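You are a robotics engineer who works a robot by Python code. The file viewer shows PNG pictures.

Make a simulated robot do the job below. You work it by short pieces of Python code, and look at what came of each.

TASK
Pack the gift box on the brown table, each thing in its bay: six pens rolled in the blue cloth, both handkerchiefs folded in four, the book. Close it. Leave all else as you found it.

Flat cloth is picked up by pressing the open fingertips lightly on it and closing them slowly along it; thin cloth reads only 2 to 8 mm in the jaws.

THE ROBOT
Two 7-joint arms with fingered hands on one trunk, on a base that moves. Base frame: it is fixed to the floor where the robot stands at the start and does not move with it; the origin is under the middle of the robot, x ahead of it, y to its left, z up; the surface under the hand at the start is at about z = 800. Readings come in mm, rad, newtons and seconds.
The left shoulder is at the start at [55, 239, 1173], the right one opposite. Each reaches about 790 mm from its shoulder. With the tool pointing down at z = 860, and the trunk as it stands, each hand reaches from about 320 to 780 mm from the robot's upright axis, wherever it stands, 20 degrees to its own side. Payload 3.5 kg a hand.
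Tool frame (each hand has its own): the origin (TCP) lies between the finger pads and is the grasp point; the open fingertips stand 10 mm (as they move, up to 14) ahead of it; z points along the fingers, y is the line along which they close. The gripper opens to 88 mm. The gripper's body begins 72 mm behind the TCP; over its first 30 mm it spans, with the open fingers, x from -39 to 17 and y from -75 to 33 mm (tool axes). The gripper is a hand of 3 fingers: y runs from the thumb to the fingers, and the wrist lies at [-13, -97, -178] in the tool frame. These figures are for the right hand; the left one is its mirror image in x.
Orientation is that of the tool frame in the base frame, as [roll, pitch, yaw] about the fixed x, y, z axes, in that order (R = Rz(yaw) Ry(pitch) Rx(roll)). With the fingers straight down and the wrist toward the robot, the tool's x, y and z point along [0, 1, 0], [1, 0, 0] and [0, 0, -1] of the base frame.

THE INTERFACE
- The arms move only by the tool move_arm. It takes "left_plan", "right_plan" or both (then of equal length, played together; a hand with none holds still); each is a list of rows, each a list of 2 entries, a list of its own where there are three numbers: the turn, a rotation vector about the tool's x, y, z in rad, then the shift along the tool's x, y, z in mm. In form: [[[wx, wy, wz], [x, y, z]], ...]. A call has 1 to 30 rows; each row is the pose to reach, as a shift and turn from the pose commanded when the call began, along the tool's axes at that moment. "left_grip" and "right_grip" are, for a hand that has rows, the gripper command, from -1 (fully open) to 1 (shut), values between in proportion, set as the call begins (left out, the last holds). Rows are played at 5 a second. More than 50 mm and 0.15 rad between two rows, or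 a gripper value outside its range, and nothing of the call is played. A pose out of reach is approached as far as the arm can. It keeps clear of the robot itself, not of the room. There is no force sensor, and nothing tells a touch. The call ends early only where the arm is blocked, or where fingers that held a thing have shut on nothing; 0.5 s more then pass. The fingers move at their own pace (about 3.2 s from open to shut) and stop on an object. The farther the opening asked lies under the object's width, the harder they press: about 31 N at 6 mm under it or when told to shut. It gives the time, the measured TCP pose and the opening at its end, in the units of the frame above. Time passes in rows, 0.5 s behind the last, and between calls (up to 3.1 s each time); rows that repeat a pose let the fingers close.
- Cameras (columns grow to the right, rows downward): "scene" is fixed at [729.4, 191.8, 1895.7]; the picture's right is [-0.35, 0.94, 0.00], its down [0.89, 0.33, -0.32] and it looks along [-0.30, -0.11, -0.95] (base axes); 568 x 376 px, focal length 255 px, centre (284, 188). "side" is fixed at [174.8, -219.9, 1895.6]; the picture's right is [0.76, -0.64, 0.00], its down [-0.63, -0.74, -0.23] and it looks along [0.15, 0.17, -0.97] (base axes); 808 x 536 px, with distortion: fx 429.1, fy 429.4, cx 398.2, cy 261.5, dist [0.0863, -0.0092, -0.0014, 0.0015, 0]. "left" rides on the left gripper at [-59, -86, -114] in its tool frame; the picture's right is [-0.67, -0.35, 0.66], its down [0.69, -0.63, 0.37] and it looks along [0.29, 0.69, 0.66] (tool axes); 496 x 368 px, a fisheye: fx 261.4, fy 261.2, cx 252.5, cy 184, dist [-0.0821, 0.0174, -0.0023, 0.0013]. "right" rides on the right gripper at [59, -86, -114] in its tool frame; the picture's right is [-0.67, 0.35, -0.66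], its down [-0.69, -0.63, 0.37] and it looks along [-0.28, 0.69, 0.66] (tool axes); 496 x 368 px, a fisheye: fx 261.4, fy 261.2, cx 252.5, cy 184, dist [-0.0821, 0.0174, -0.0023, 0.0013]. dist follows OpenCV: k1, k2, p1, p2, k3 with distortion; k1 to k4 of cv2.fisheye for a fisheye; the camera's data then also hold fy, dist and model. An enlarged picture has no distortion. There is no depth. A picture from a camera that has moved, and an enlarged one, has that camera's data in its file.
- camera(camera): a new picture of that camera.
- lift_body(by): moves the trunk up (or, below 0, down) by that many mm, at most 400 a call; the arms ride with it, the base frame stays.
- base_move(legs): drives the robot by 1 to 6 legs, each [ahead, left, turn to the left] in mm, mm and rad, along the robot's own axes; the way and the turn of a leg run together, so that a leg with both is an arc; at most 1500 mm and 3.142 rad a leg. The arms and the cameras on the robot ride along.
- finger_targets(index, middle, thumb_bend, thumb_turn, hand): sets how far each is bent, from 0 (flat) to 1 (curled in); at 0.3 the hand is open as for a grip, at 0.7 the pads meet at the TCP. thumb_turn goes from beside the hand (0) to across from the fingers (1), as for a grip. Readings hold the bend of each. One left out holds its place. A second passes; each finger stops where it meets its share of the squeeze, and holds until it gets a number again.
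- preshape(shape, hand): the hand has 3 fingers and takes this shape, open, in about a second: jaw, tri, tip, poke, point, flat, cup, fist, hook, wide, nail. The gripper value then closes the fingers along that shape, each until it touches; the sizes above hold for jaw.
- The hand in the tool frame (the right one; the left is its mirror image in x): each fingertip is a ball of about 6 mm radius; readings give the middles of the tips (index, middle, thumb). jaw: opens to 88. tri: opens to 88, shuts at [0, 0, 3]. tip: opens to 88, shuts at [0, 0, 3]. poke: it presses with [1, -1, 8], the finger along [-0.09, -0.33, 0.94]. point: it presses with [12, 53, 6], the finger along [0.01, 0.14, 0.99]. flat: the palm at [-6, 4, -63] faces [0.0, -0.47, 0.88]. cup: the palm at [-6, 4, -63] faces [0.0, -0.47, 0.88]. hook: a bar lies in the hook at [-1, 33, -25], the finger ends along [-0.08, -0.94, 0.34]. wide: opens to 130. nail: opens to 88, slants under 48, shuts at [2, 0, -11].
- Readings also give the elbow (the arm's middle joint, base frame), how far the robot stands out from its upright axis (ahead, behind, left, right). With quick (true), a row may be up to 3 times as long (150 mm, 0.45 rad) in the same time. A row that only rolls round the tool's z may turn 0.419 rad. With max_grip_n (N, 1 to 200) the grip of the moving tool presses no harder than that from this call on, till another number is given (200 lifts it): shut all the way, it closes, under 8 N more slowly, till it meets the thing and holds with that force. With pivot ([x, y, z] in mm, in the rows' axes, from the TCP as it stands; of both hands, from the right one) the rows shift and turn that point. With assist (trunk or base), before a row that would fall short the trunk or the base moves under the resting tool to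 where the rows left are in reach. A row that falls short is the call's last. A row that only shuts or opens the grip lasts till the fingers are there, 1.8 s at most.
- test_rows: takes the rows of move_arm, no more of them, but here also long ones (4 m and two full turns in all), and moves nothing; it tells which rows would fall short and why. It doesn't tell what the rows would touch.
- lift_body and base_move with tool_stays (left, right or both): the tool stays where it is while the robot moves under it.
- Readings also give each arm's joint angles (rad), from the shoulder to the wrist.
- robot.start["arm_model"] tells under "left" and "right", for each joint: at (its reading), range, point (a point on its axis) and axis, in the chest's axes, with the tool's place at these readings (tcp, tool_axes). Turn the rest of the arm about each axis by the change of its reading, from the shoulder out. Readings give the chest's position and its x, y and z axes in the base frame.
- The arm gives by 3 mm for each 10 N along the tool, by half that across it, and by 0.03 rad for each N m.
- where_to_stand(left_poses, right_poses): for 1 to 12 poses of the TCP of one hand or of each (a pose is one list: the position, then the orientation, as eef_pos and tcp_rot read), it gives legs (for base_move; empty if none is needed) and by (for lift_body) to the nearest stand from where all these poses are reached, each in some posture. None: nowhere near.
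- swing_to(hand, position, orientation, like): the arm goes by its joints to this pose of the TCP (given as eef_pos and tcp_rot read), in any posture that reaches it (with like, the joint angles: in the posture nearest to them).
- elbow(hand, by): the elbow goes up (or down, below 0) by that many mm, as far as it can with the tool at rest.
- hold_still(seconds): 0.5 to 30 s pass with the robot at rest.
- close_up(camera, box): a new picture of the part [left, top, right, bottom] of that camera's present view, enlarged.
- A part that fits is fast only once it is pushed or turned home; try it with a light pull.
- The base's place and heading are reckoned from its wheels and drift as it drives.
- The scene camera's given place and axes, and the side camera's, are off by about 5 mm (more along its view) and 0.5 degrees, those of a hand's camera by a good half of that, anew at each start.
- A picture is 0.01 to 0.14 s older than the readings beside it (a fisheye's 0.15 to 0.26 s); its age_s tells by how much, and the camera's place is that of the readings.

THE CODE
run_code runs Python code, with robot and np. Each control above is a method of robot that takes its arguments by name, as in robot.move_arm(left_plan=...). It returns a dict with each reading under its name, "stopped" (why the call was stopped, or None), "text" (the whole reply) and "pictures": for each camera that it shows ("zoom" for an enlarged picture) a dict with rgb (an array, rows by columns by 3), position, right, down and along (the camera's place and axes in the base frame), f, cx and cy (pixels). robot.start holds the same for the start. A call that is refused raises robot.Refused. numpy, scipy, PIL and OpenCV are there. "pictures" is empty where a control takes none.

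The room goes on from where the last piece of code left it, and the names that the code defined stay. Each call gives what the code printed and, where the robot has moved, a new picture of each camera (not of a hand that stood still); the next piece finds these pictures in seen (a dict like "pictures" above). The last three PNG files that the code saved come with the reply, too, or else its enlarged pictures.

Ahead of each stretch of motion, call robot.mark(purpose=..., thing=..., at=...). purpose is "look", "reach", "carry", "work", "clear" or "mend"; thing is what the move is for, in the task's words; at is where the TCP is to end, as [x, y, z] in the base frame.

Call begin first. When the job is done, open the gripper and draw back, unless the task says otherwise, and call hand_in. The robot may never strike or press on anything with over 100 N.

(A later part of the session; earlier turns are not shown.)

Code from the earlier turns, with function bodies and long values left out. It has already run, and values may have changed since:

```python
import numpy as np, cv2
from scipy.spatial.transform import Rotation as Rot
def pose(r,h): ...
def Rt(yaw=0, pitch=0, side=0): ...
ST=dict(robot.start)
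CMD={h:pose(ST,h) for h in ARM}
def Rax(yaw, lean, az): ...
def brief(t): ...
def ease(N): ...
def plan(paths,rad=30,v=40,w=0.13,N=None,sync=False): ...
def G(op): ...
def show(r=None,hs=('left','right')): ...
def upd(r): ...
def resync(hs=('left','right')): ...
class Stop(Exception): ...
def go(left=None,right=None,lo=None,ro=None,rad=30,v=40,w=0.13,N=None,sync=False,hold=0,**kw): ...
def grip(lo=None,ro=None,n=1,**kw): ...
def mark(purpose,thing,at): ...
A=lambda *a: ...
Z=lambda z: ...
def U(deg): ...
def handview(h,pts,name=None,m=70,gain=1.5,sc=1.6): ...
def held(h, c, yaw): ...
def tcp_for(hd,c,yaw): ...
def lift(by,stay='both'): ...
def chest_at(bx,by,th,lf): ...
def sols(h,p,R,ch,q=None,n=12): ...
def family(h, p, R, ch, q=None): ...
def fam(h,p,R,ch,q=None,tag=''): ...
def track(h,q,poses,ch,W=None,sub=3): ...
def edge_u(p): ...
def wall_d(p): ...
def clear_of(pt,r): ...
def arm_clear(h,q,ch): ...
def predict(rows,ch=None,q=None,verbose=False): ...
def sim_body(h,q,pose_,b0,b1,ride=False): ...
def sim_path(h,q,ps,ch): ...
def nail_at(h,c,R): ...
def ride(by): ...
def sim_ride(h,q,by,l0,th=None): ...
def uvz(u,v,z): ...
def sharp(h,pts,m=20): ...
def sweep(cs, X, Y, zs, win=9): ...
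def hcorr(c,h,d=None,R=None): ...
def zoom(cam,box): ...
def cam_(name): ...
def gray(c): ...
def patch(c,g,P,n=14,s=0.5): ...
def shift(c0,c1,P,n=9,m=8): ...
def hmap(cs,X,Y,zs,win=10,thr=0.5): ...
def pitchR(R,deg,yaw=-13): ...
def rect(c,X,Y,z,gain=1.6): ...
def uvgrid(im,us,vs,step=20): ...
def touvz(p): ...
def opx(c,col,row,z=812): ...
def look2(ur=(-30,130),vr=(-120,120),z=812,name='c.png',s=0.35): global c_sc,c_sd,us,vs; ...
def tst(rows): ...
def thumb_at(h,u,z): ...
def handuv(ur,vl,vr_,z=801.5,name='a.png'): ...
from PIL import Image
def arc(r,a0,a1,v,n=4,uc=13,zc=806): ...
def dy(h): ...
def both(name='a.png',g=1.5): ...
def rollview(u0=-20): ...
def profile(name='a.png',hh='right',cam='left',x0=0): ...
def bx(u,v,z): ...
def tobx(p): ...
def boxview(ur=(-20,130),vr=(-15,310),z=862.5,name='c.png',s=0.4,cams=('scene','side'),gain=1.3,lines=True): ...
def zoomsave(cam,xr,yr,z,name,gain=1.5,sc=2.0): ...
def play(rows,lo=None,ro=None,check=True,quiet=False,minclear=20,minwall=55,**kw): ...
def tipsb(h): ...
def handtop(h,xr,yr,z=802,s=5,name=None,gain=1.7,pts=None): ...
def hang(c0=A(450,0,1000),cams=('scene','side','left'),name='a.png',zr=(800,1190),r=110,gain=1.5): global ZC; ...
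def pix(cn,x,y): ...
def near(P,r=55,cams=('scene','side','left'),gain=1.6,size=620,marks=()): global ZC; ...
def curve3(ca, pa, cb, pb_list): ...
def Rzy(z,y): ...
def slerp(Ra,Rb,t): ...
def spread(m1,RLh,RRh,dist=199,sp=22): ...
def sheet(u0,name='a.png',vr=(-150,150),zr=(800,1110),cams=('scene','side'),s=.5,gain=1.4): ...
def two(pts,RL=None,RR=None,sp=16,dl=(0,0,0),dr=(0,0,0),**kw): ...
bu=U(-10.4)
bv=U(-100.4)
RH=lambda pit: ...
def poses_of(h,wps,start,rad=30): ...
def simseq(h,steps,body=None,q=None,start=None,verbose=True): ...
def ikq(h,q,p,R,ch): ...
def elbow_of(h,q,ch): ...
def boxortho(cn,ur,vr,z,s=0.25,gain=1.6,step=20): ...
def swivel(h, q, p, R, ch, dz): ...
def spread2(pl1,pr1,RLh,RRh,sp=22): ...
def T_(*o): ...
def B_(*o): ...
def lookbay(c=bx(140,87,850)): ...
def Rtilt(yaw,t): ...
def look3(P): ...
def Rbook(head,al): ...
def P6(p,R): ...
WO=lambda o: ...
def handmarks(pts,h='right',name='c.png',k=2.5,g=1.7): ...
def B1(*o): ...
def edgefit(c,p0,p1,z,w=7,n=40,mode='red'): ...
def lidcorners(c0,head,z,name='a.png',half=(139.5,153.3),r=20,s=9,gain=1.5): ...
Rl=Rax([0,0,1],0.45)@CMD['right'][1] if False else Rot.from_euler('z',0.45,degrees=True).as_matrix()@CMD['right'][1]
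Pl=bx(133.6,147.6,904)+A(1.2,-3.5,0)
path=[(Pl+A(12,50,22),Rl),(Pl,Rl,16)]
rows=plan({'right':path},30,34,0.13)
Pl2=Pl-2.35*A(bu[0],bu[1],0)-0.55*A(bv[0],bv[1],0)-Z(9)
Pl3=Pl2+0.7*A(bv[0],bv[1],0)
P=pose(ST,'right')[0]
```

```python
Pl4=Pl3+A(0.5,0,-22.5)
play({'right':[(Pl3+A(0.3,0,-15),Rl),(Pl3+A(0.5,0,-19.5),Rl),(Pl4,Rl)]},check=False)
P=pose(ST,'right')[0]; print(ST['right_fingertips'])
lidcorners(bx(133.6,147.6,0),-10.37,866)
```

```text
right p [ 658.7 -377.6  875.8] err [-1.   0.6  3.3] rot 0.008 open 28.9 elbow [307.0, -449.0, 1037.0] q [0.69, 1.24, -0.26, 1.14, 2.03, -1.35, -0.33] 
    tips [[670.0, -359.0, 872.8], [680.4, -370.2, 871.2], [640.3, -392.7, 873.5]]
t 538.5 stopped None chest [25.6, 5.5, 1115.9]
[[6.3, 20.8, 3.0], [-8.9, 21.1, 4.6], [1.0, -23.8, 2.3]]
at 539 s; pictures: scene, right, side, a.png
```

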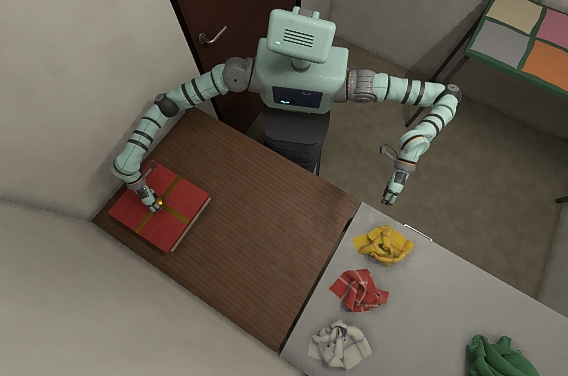

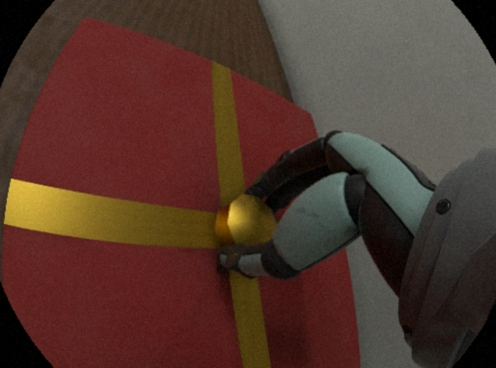

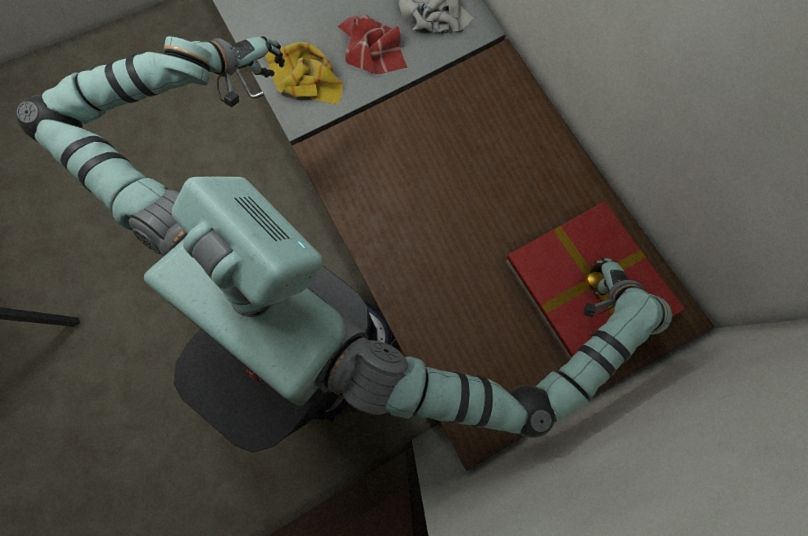

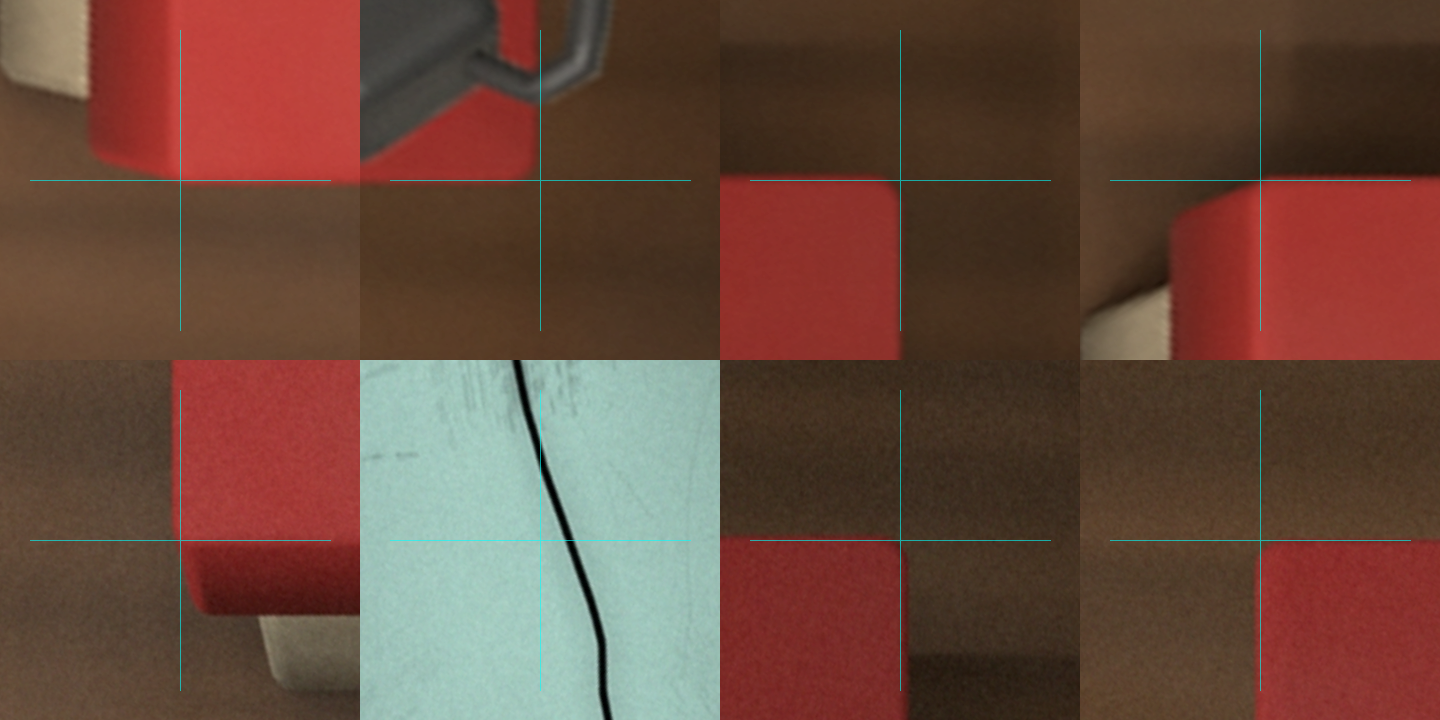

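```python
END=A(560,-60,1000)
path=[(Pl4+Z(45),Rl,14),(A(650,-250,975),Rt(35,0)),(END,Rt(20,8))]
rows=plan({'right':path},40,38,0.13); predict(rows,verbose=True)
mark('clear','lid of the gift box',END)
play({'right':[(Pl4+Z(1.5),Rl)]},ro=WO(66),check=False)
print(ST['right_fingertips'],ST['right_opening'])
rows=plan({'right':path},40,38,0.13)
play(rows,ro=WO(88))
lidcorners(bx(133.6,147.6,0),-10.37,866)
near(bx(133,147,850),r=210,cams=('scene','side'),size=560,gain=1.4)
lidcorners(bx(133.6,147.6,0),-10.37,866,name='c.png')
```

```text
right table/wall clearance [186.  80.] end elbow [ 382. -381. 1085.] q [ 1.2   1.13 -0.71  2.12  1.44 -1.73  1.55] max err 0.3
right p [ 658.7 -377.8  876.1] err [-1.   0.4  2.1] rot 0.007 open 35.1 elbow [307.0, -449.0, 1037.0] q [0.69, 1.24, -0.26, 1.14, 2.03, -1.36, -0.33] 
    tips [[672.5, -357.2, 871.8], [682.1, -369.0, 871.8], [639.5, -395.5, 872.4]]
t 539.2 stopped None chest [25.7, 5.5, 1115.8]
[[6.2, 24.0, 4.3], [-9.0, 23.3, 4.3], [-0.4, -26.1, 3.7]] 35.1
right p [ 558.7  -59.9 1001.7] err [-1.3  0.1  1.7] rot 0.008 open 88.1 elbow [381.0, -384.0, 1087.0] q [1.21, 1.14, -0.72, 2.14, 1.44, -1.72, 1.56] 
    tips [[603.1, -38.4, 1007.4], [608.7, -52.0, 1005.8], [511.0, -77.6, 994.2]]
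t 543.3 stopped None chest [25.7, 6.0, 1115.9]
at 543 s; pictures: scene, right, side, a.png, b.png, c.png
```

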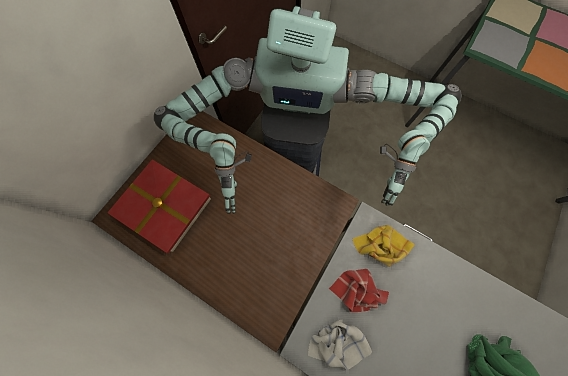

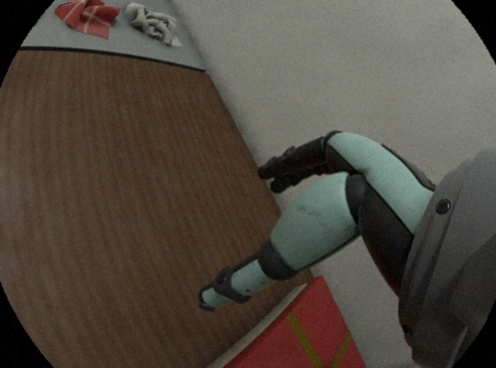

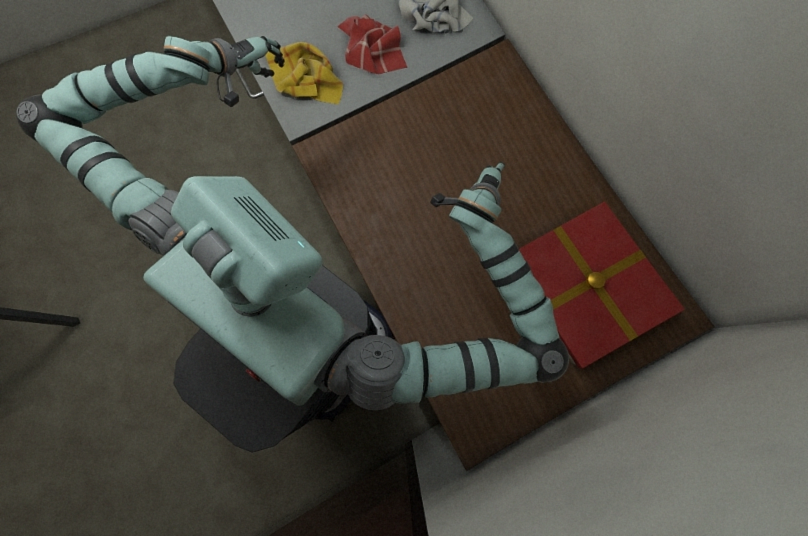

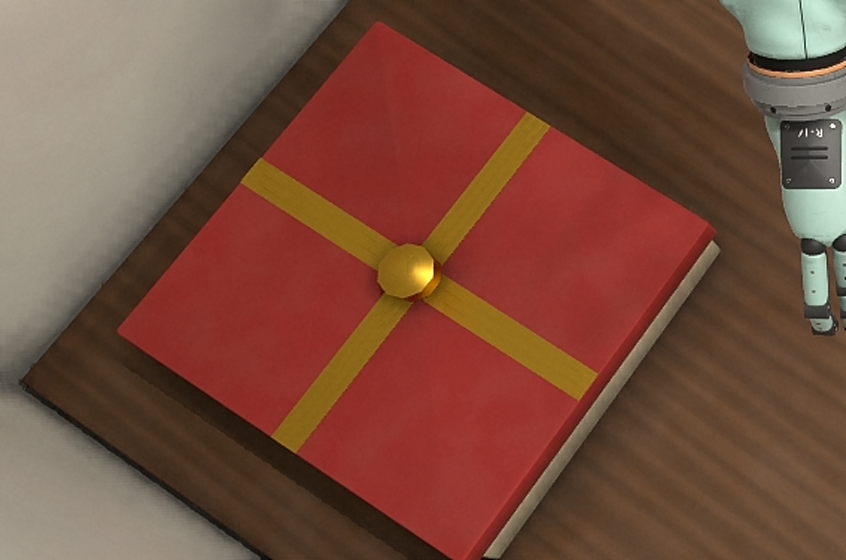

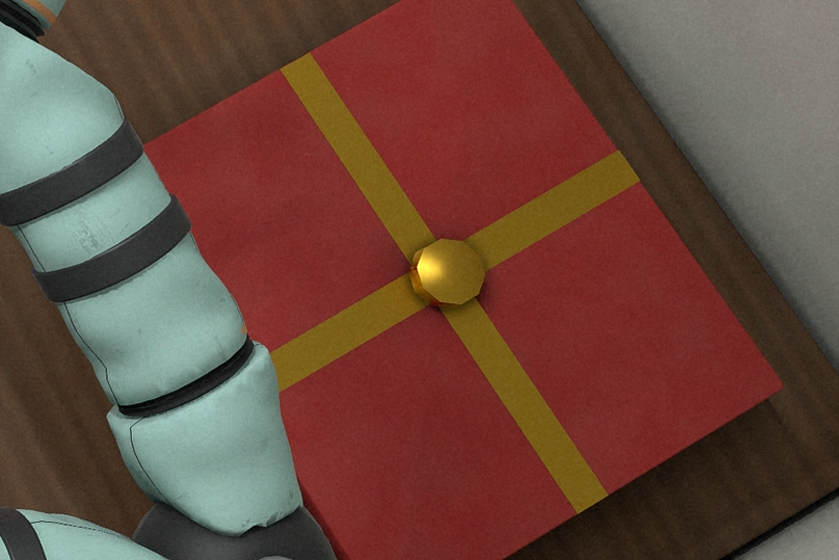

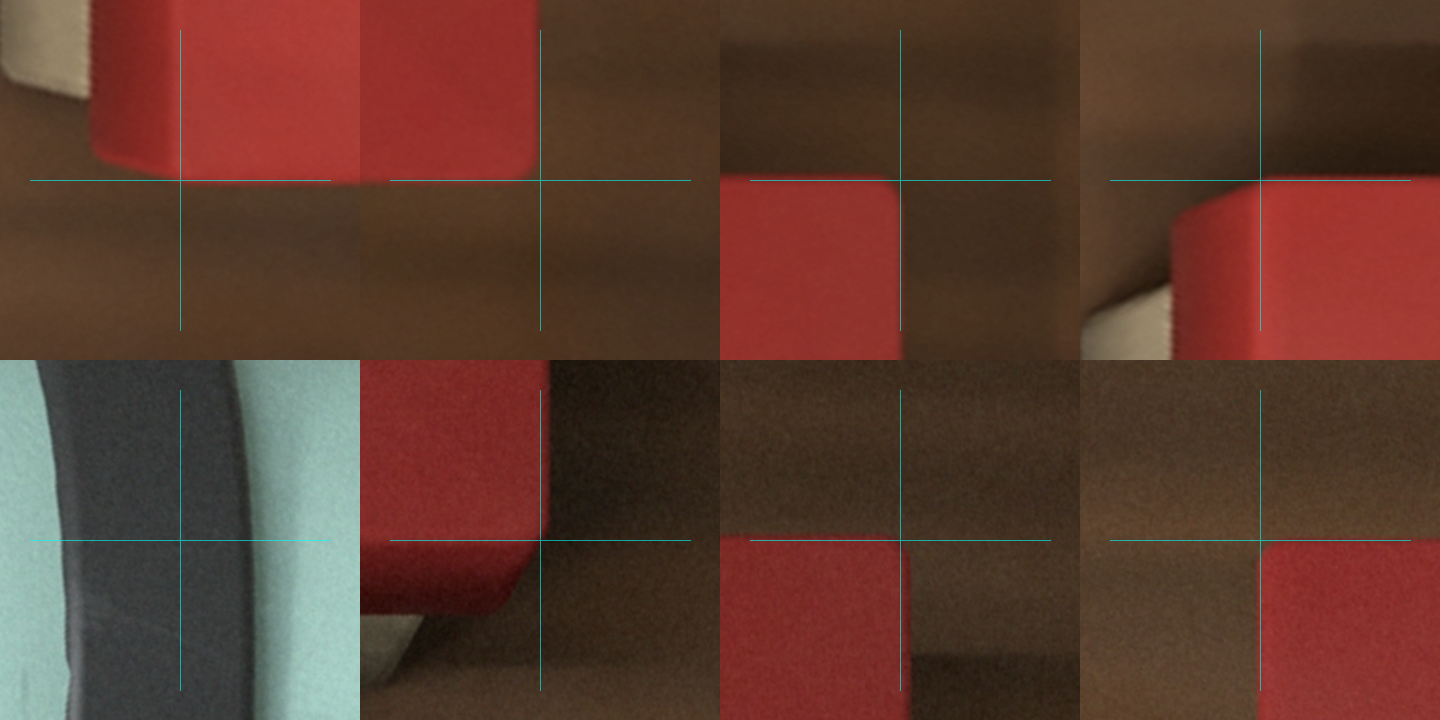

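```python
mark('clear','gift box',CMD['left'][0])
grip(lo=88,n=1)
print(ST['left_opening'],ST['right_opening'])
for cn,n in (('scene','a.png'),('side','b.png')):
    a=robot.start['pictures'][cn]['rgb']; b=cam_(cn)['rgb']
    Image.fromarray(np.clip(np.hstack([a,b])*1.3,0,255).astype(np.uint8)).save(n)
```

```text
left p [ 378.6  448.1 1039.6] err [-0.9 -0.2  1.5] rot 0.004 open 81.1 elbow [-41.0, 546.0, 1122.0] q [-0.17, 1.58, 0.57, 2.25, 1.47, -1.03, 0.94] 
    tips [[425.5, 446.4, 1053.8], [426.0, 459.8, 1052.5], [333.2, 445.6, 1022.1]]
t 544.5 stopped None chest [25.7, 6.0, 1115.9]
81.1 88.1
at 545 s; pictures: scene, left, side, a.png, b.png
```

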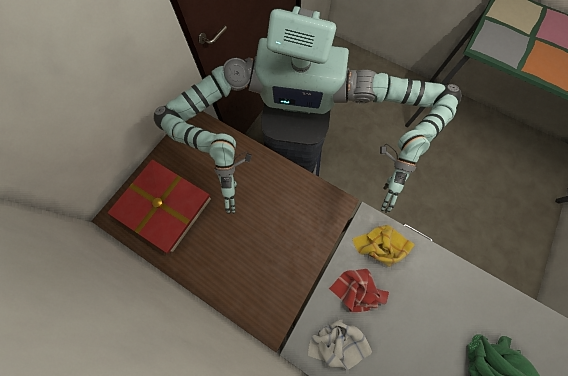

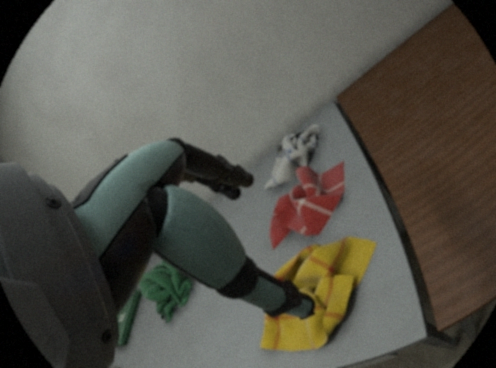

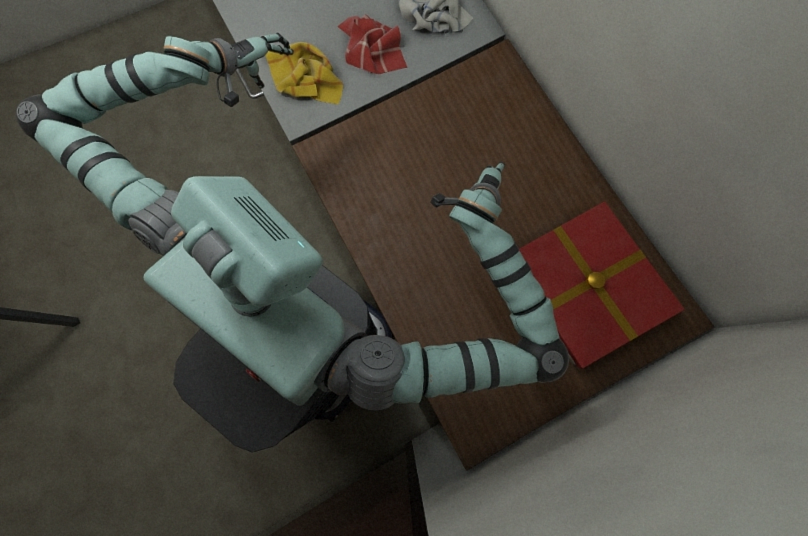

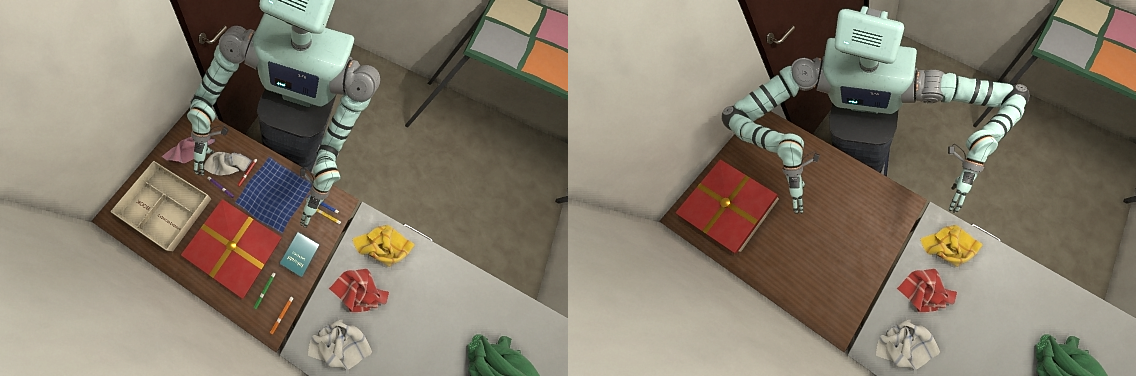

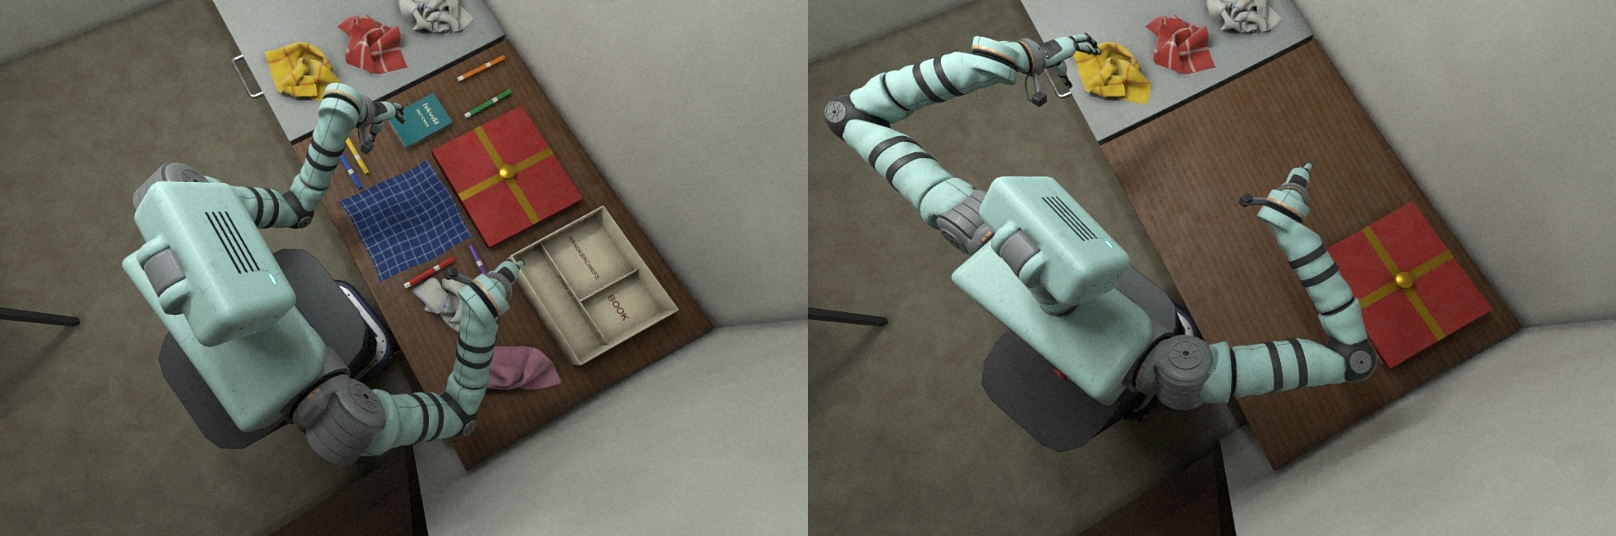

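Request:
hand_in()

```text
Handed in.
```

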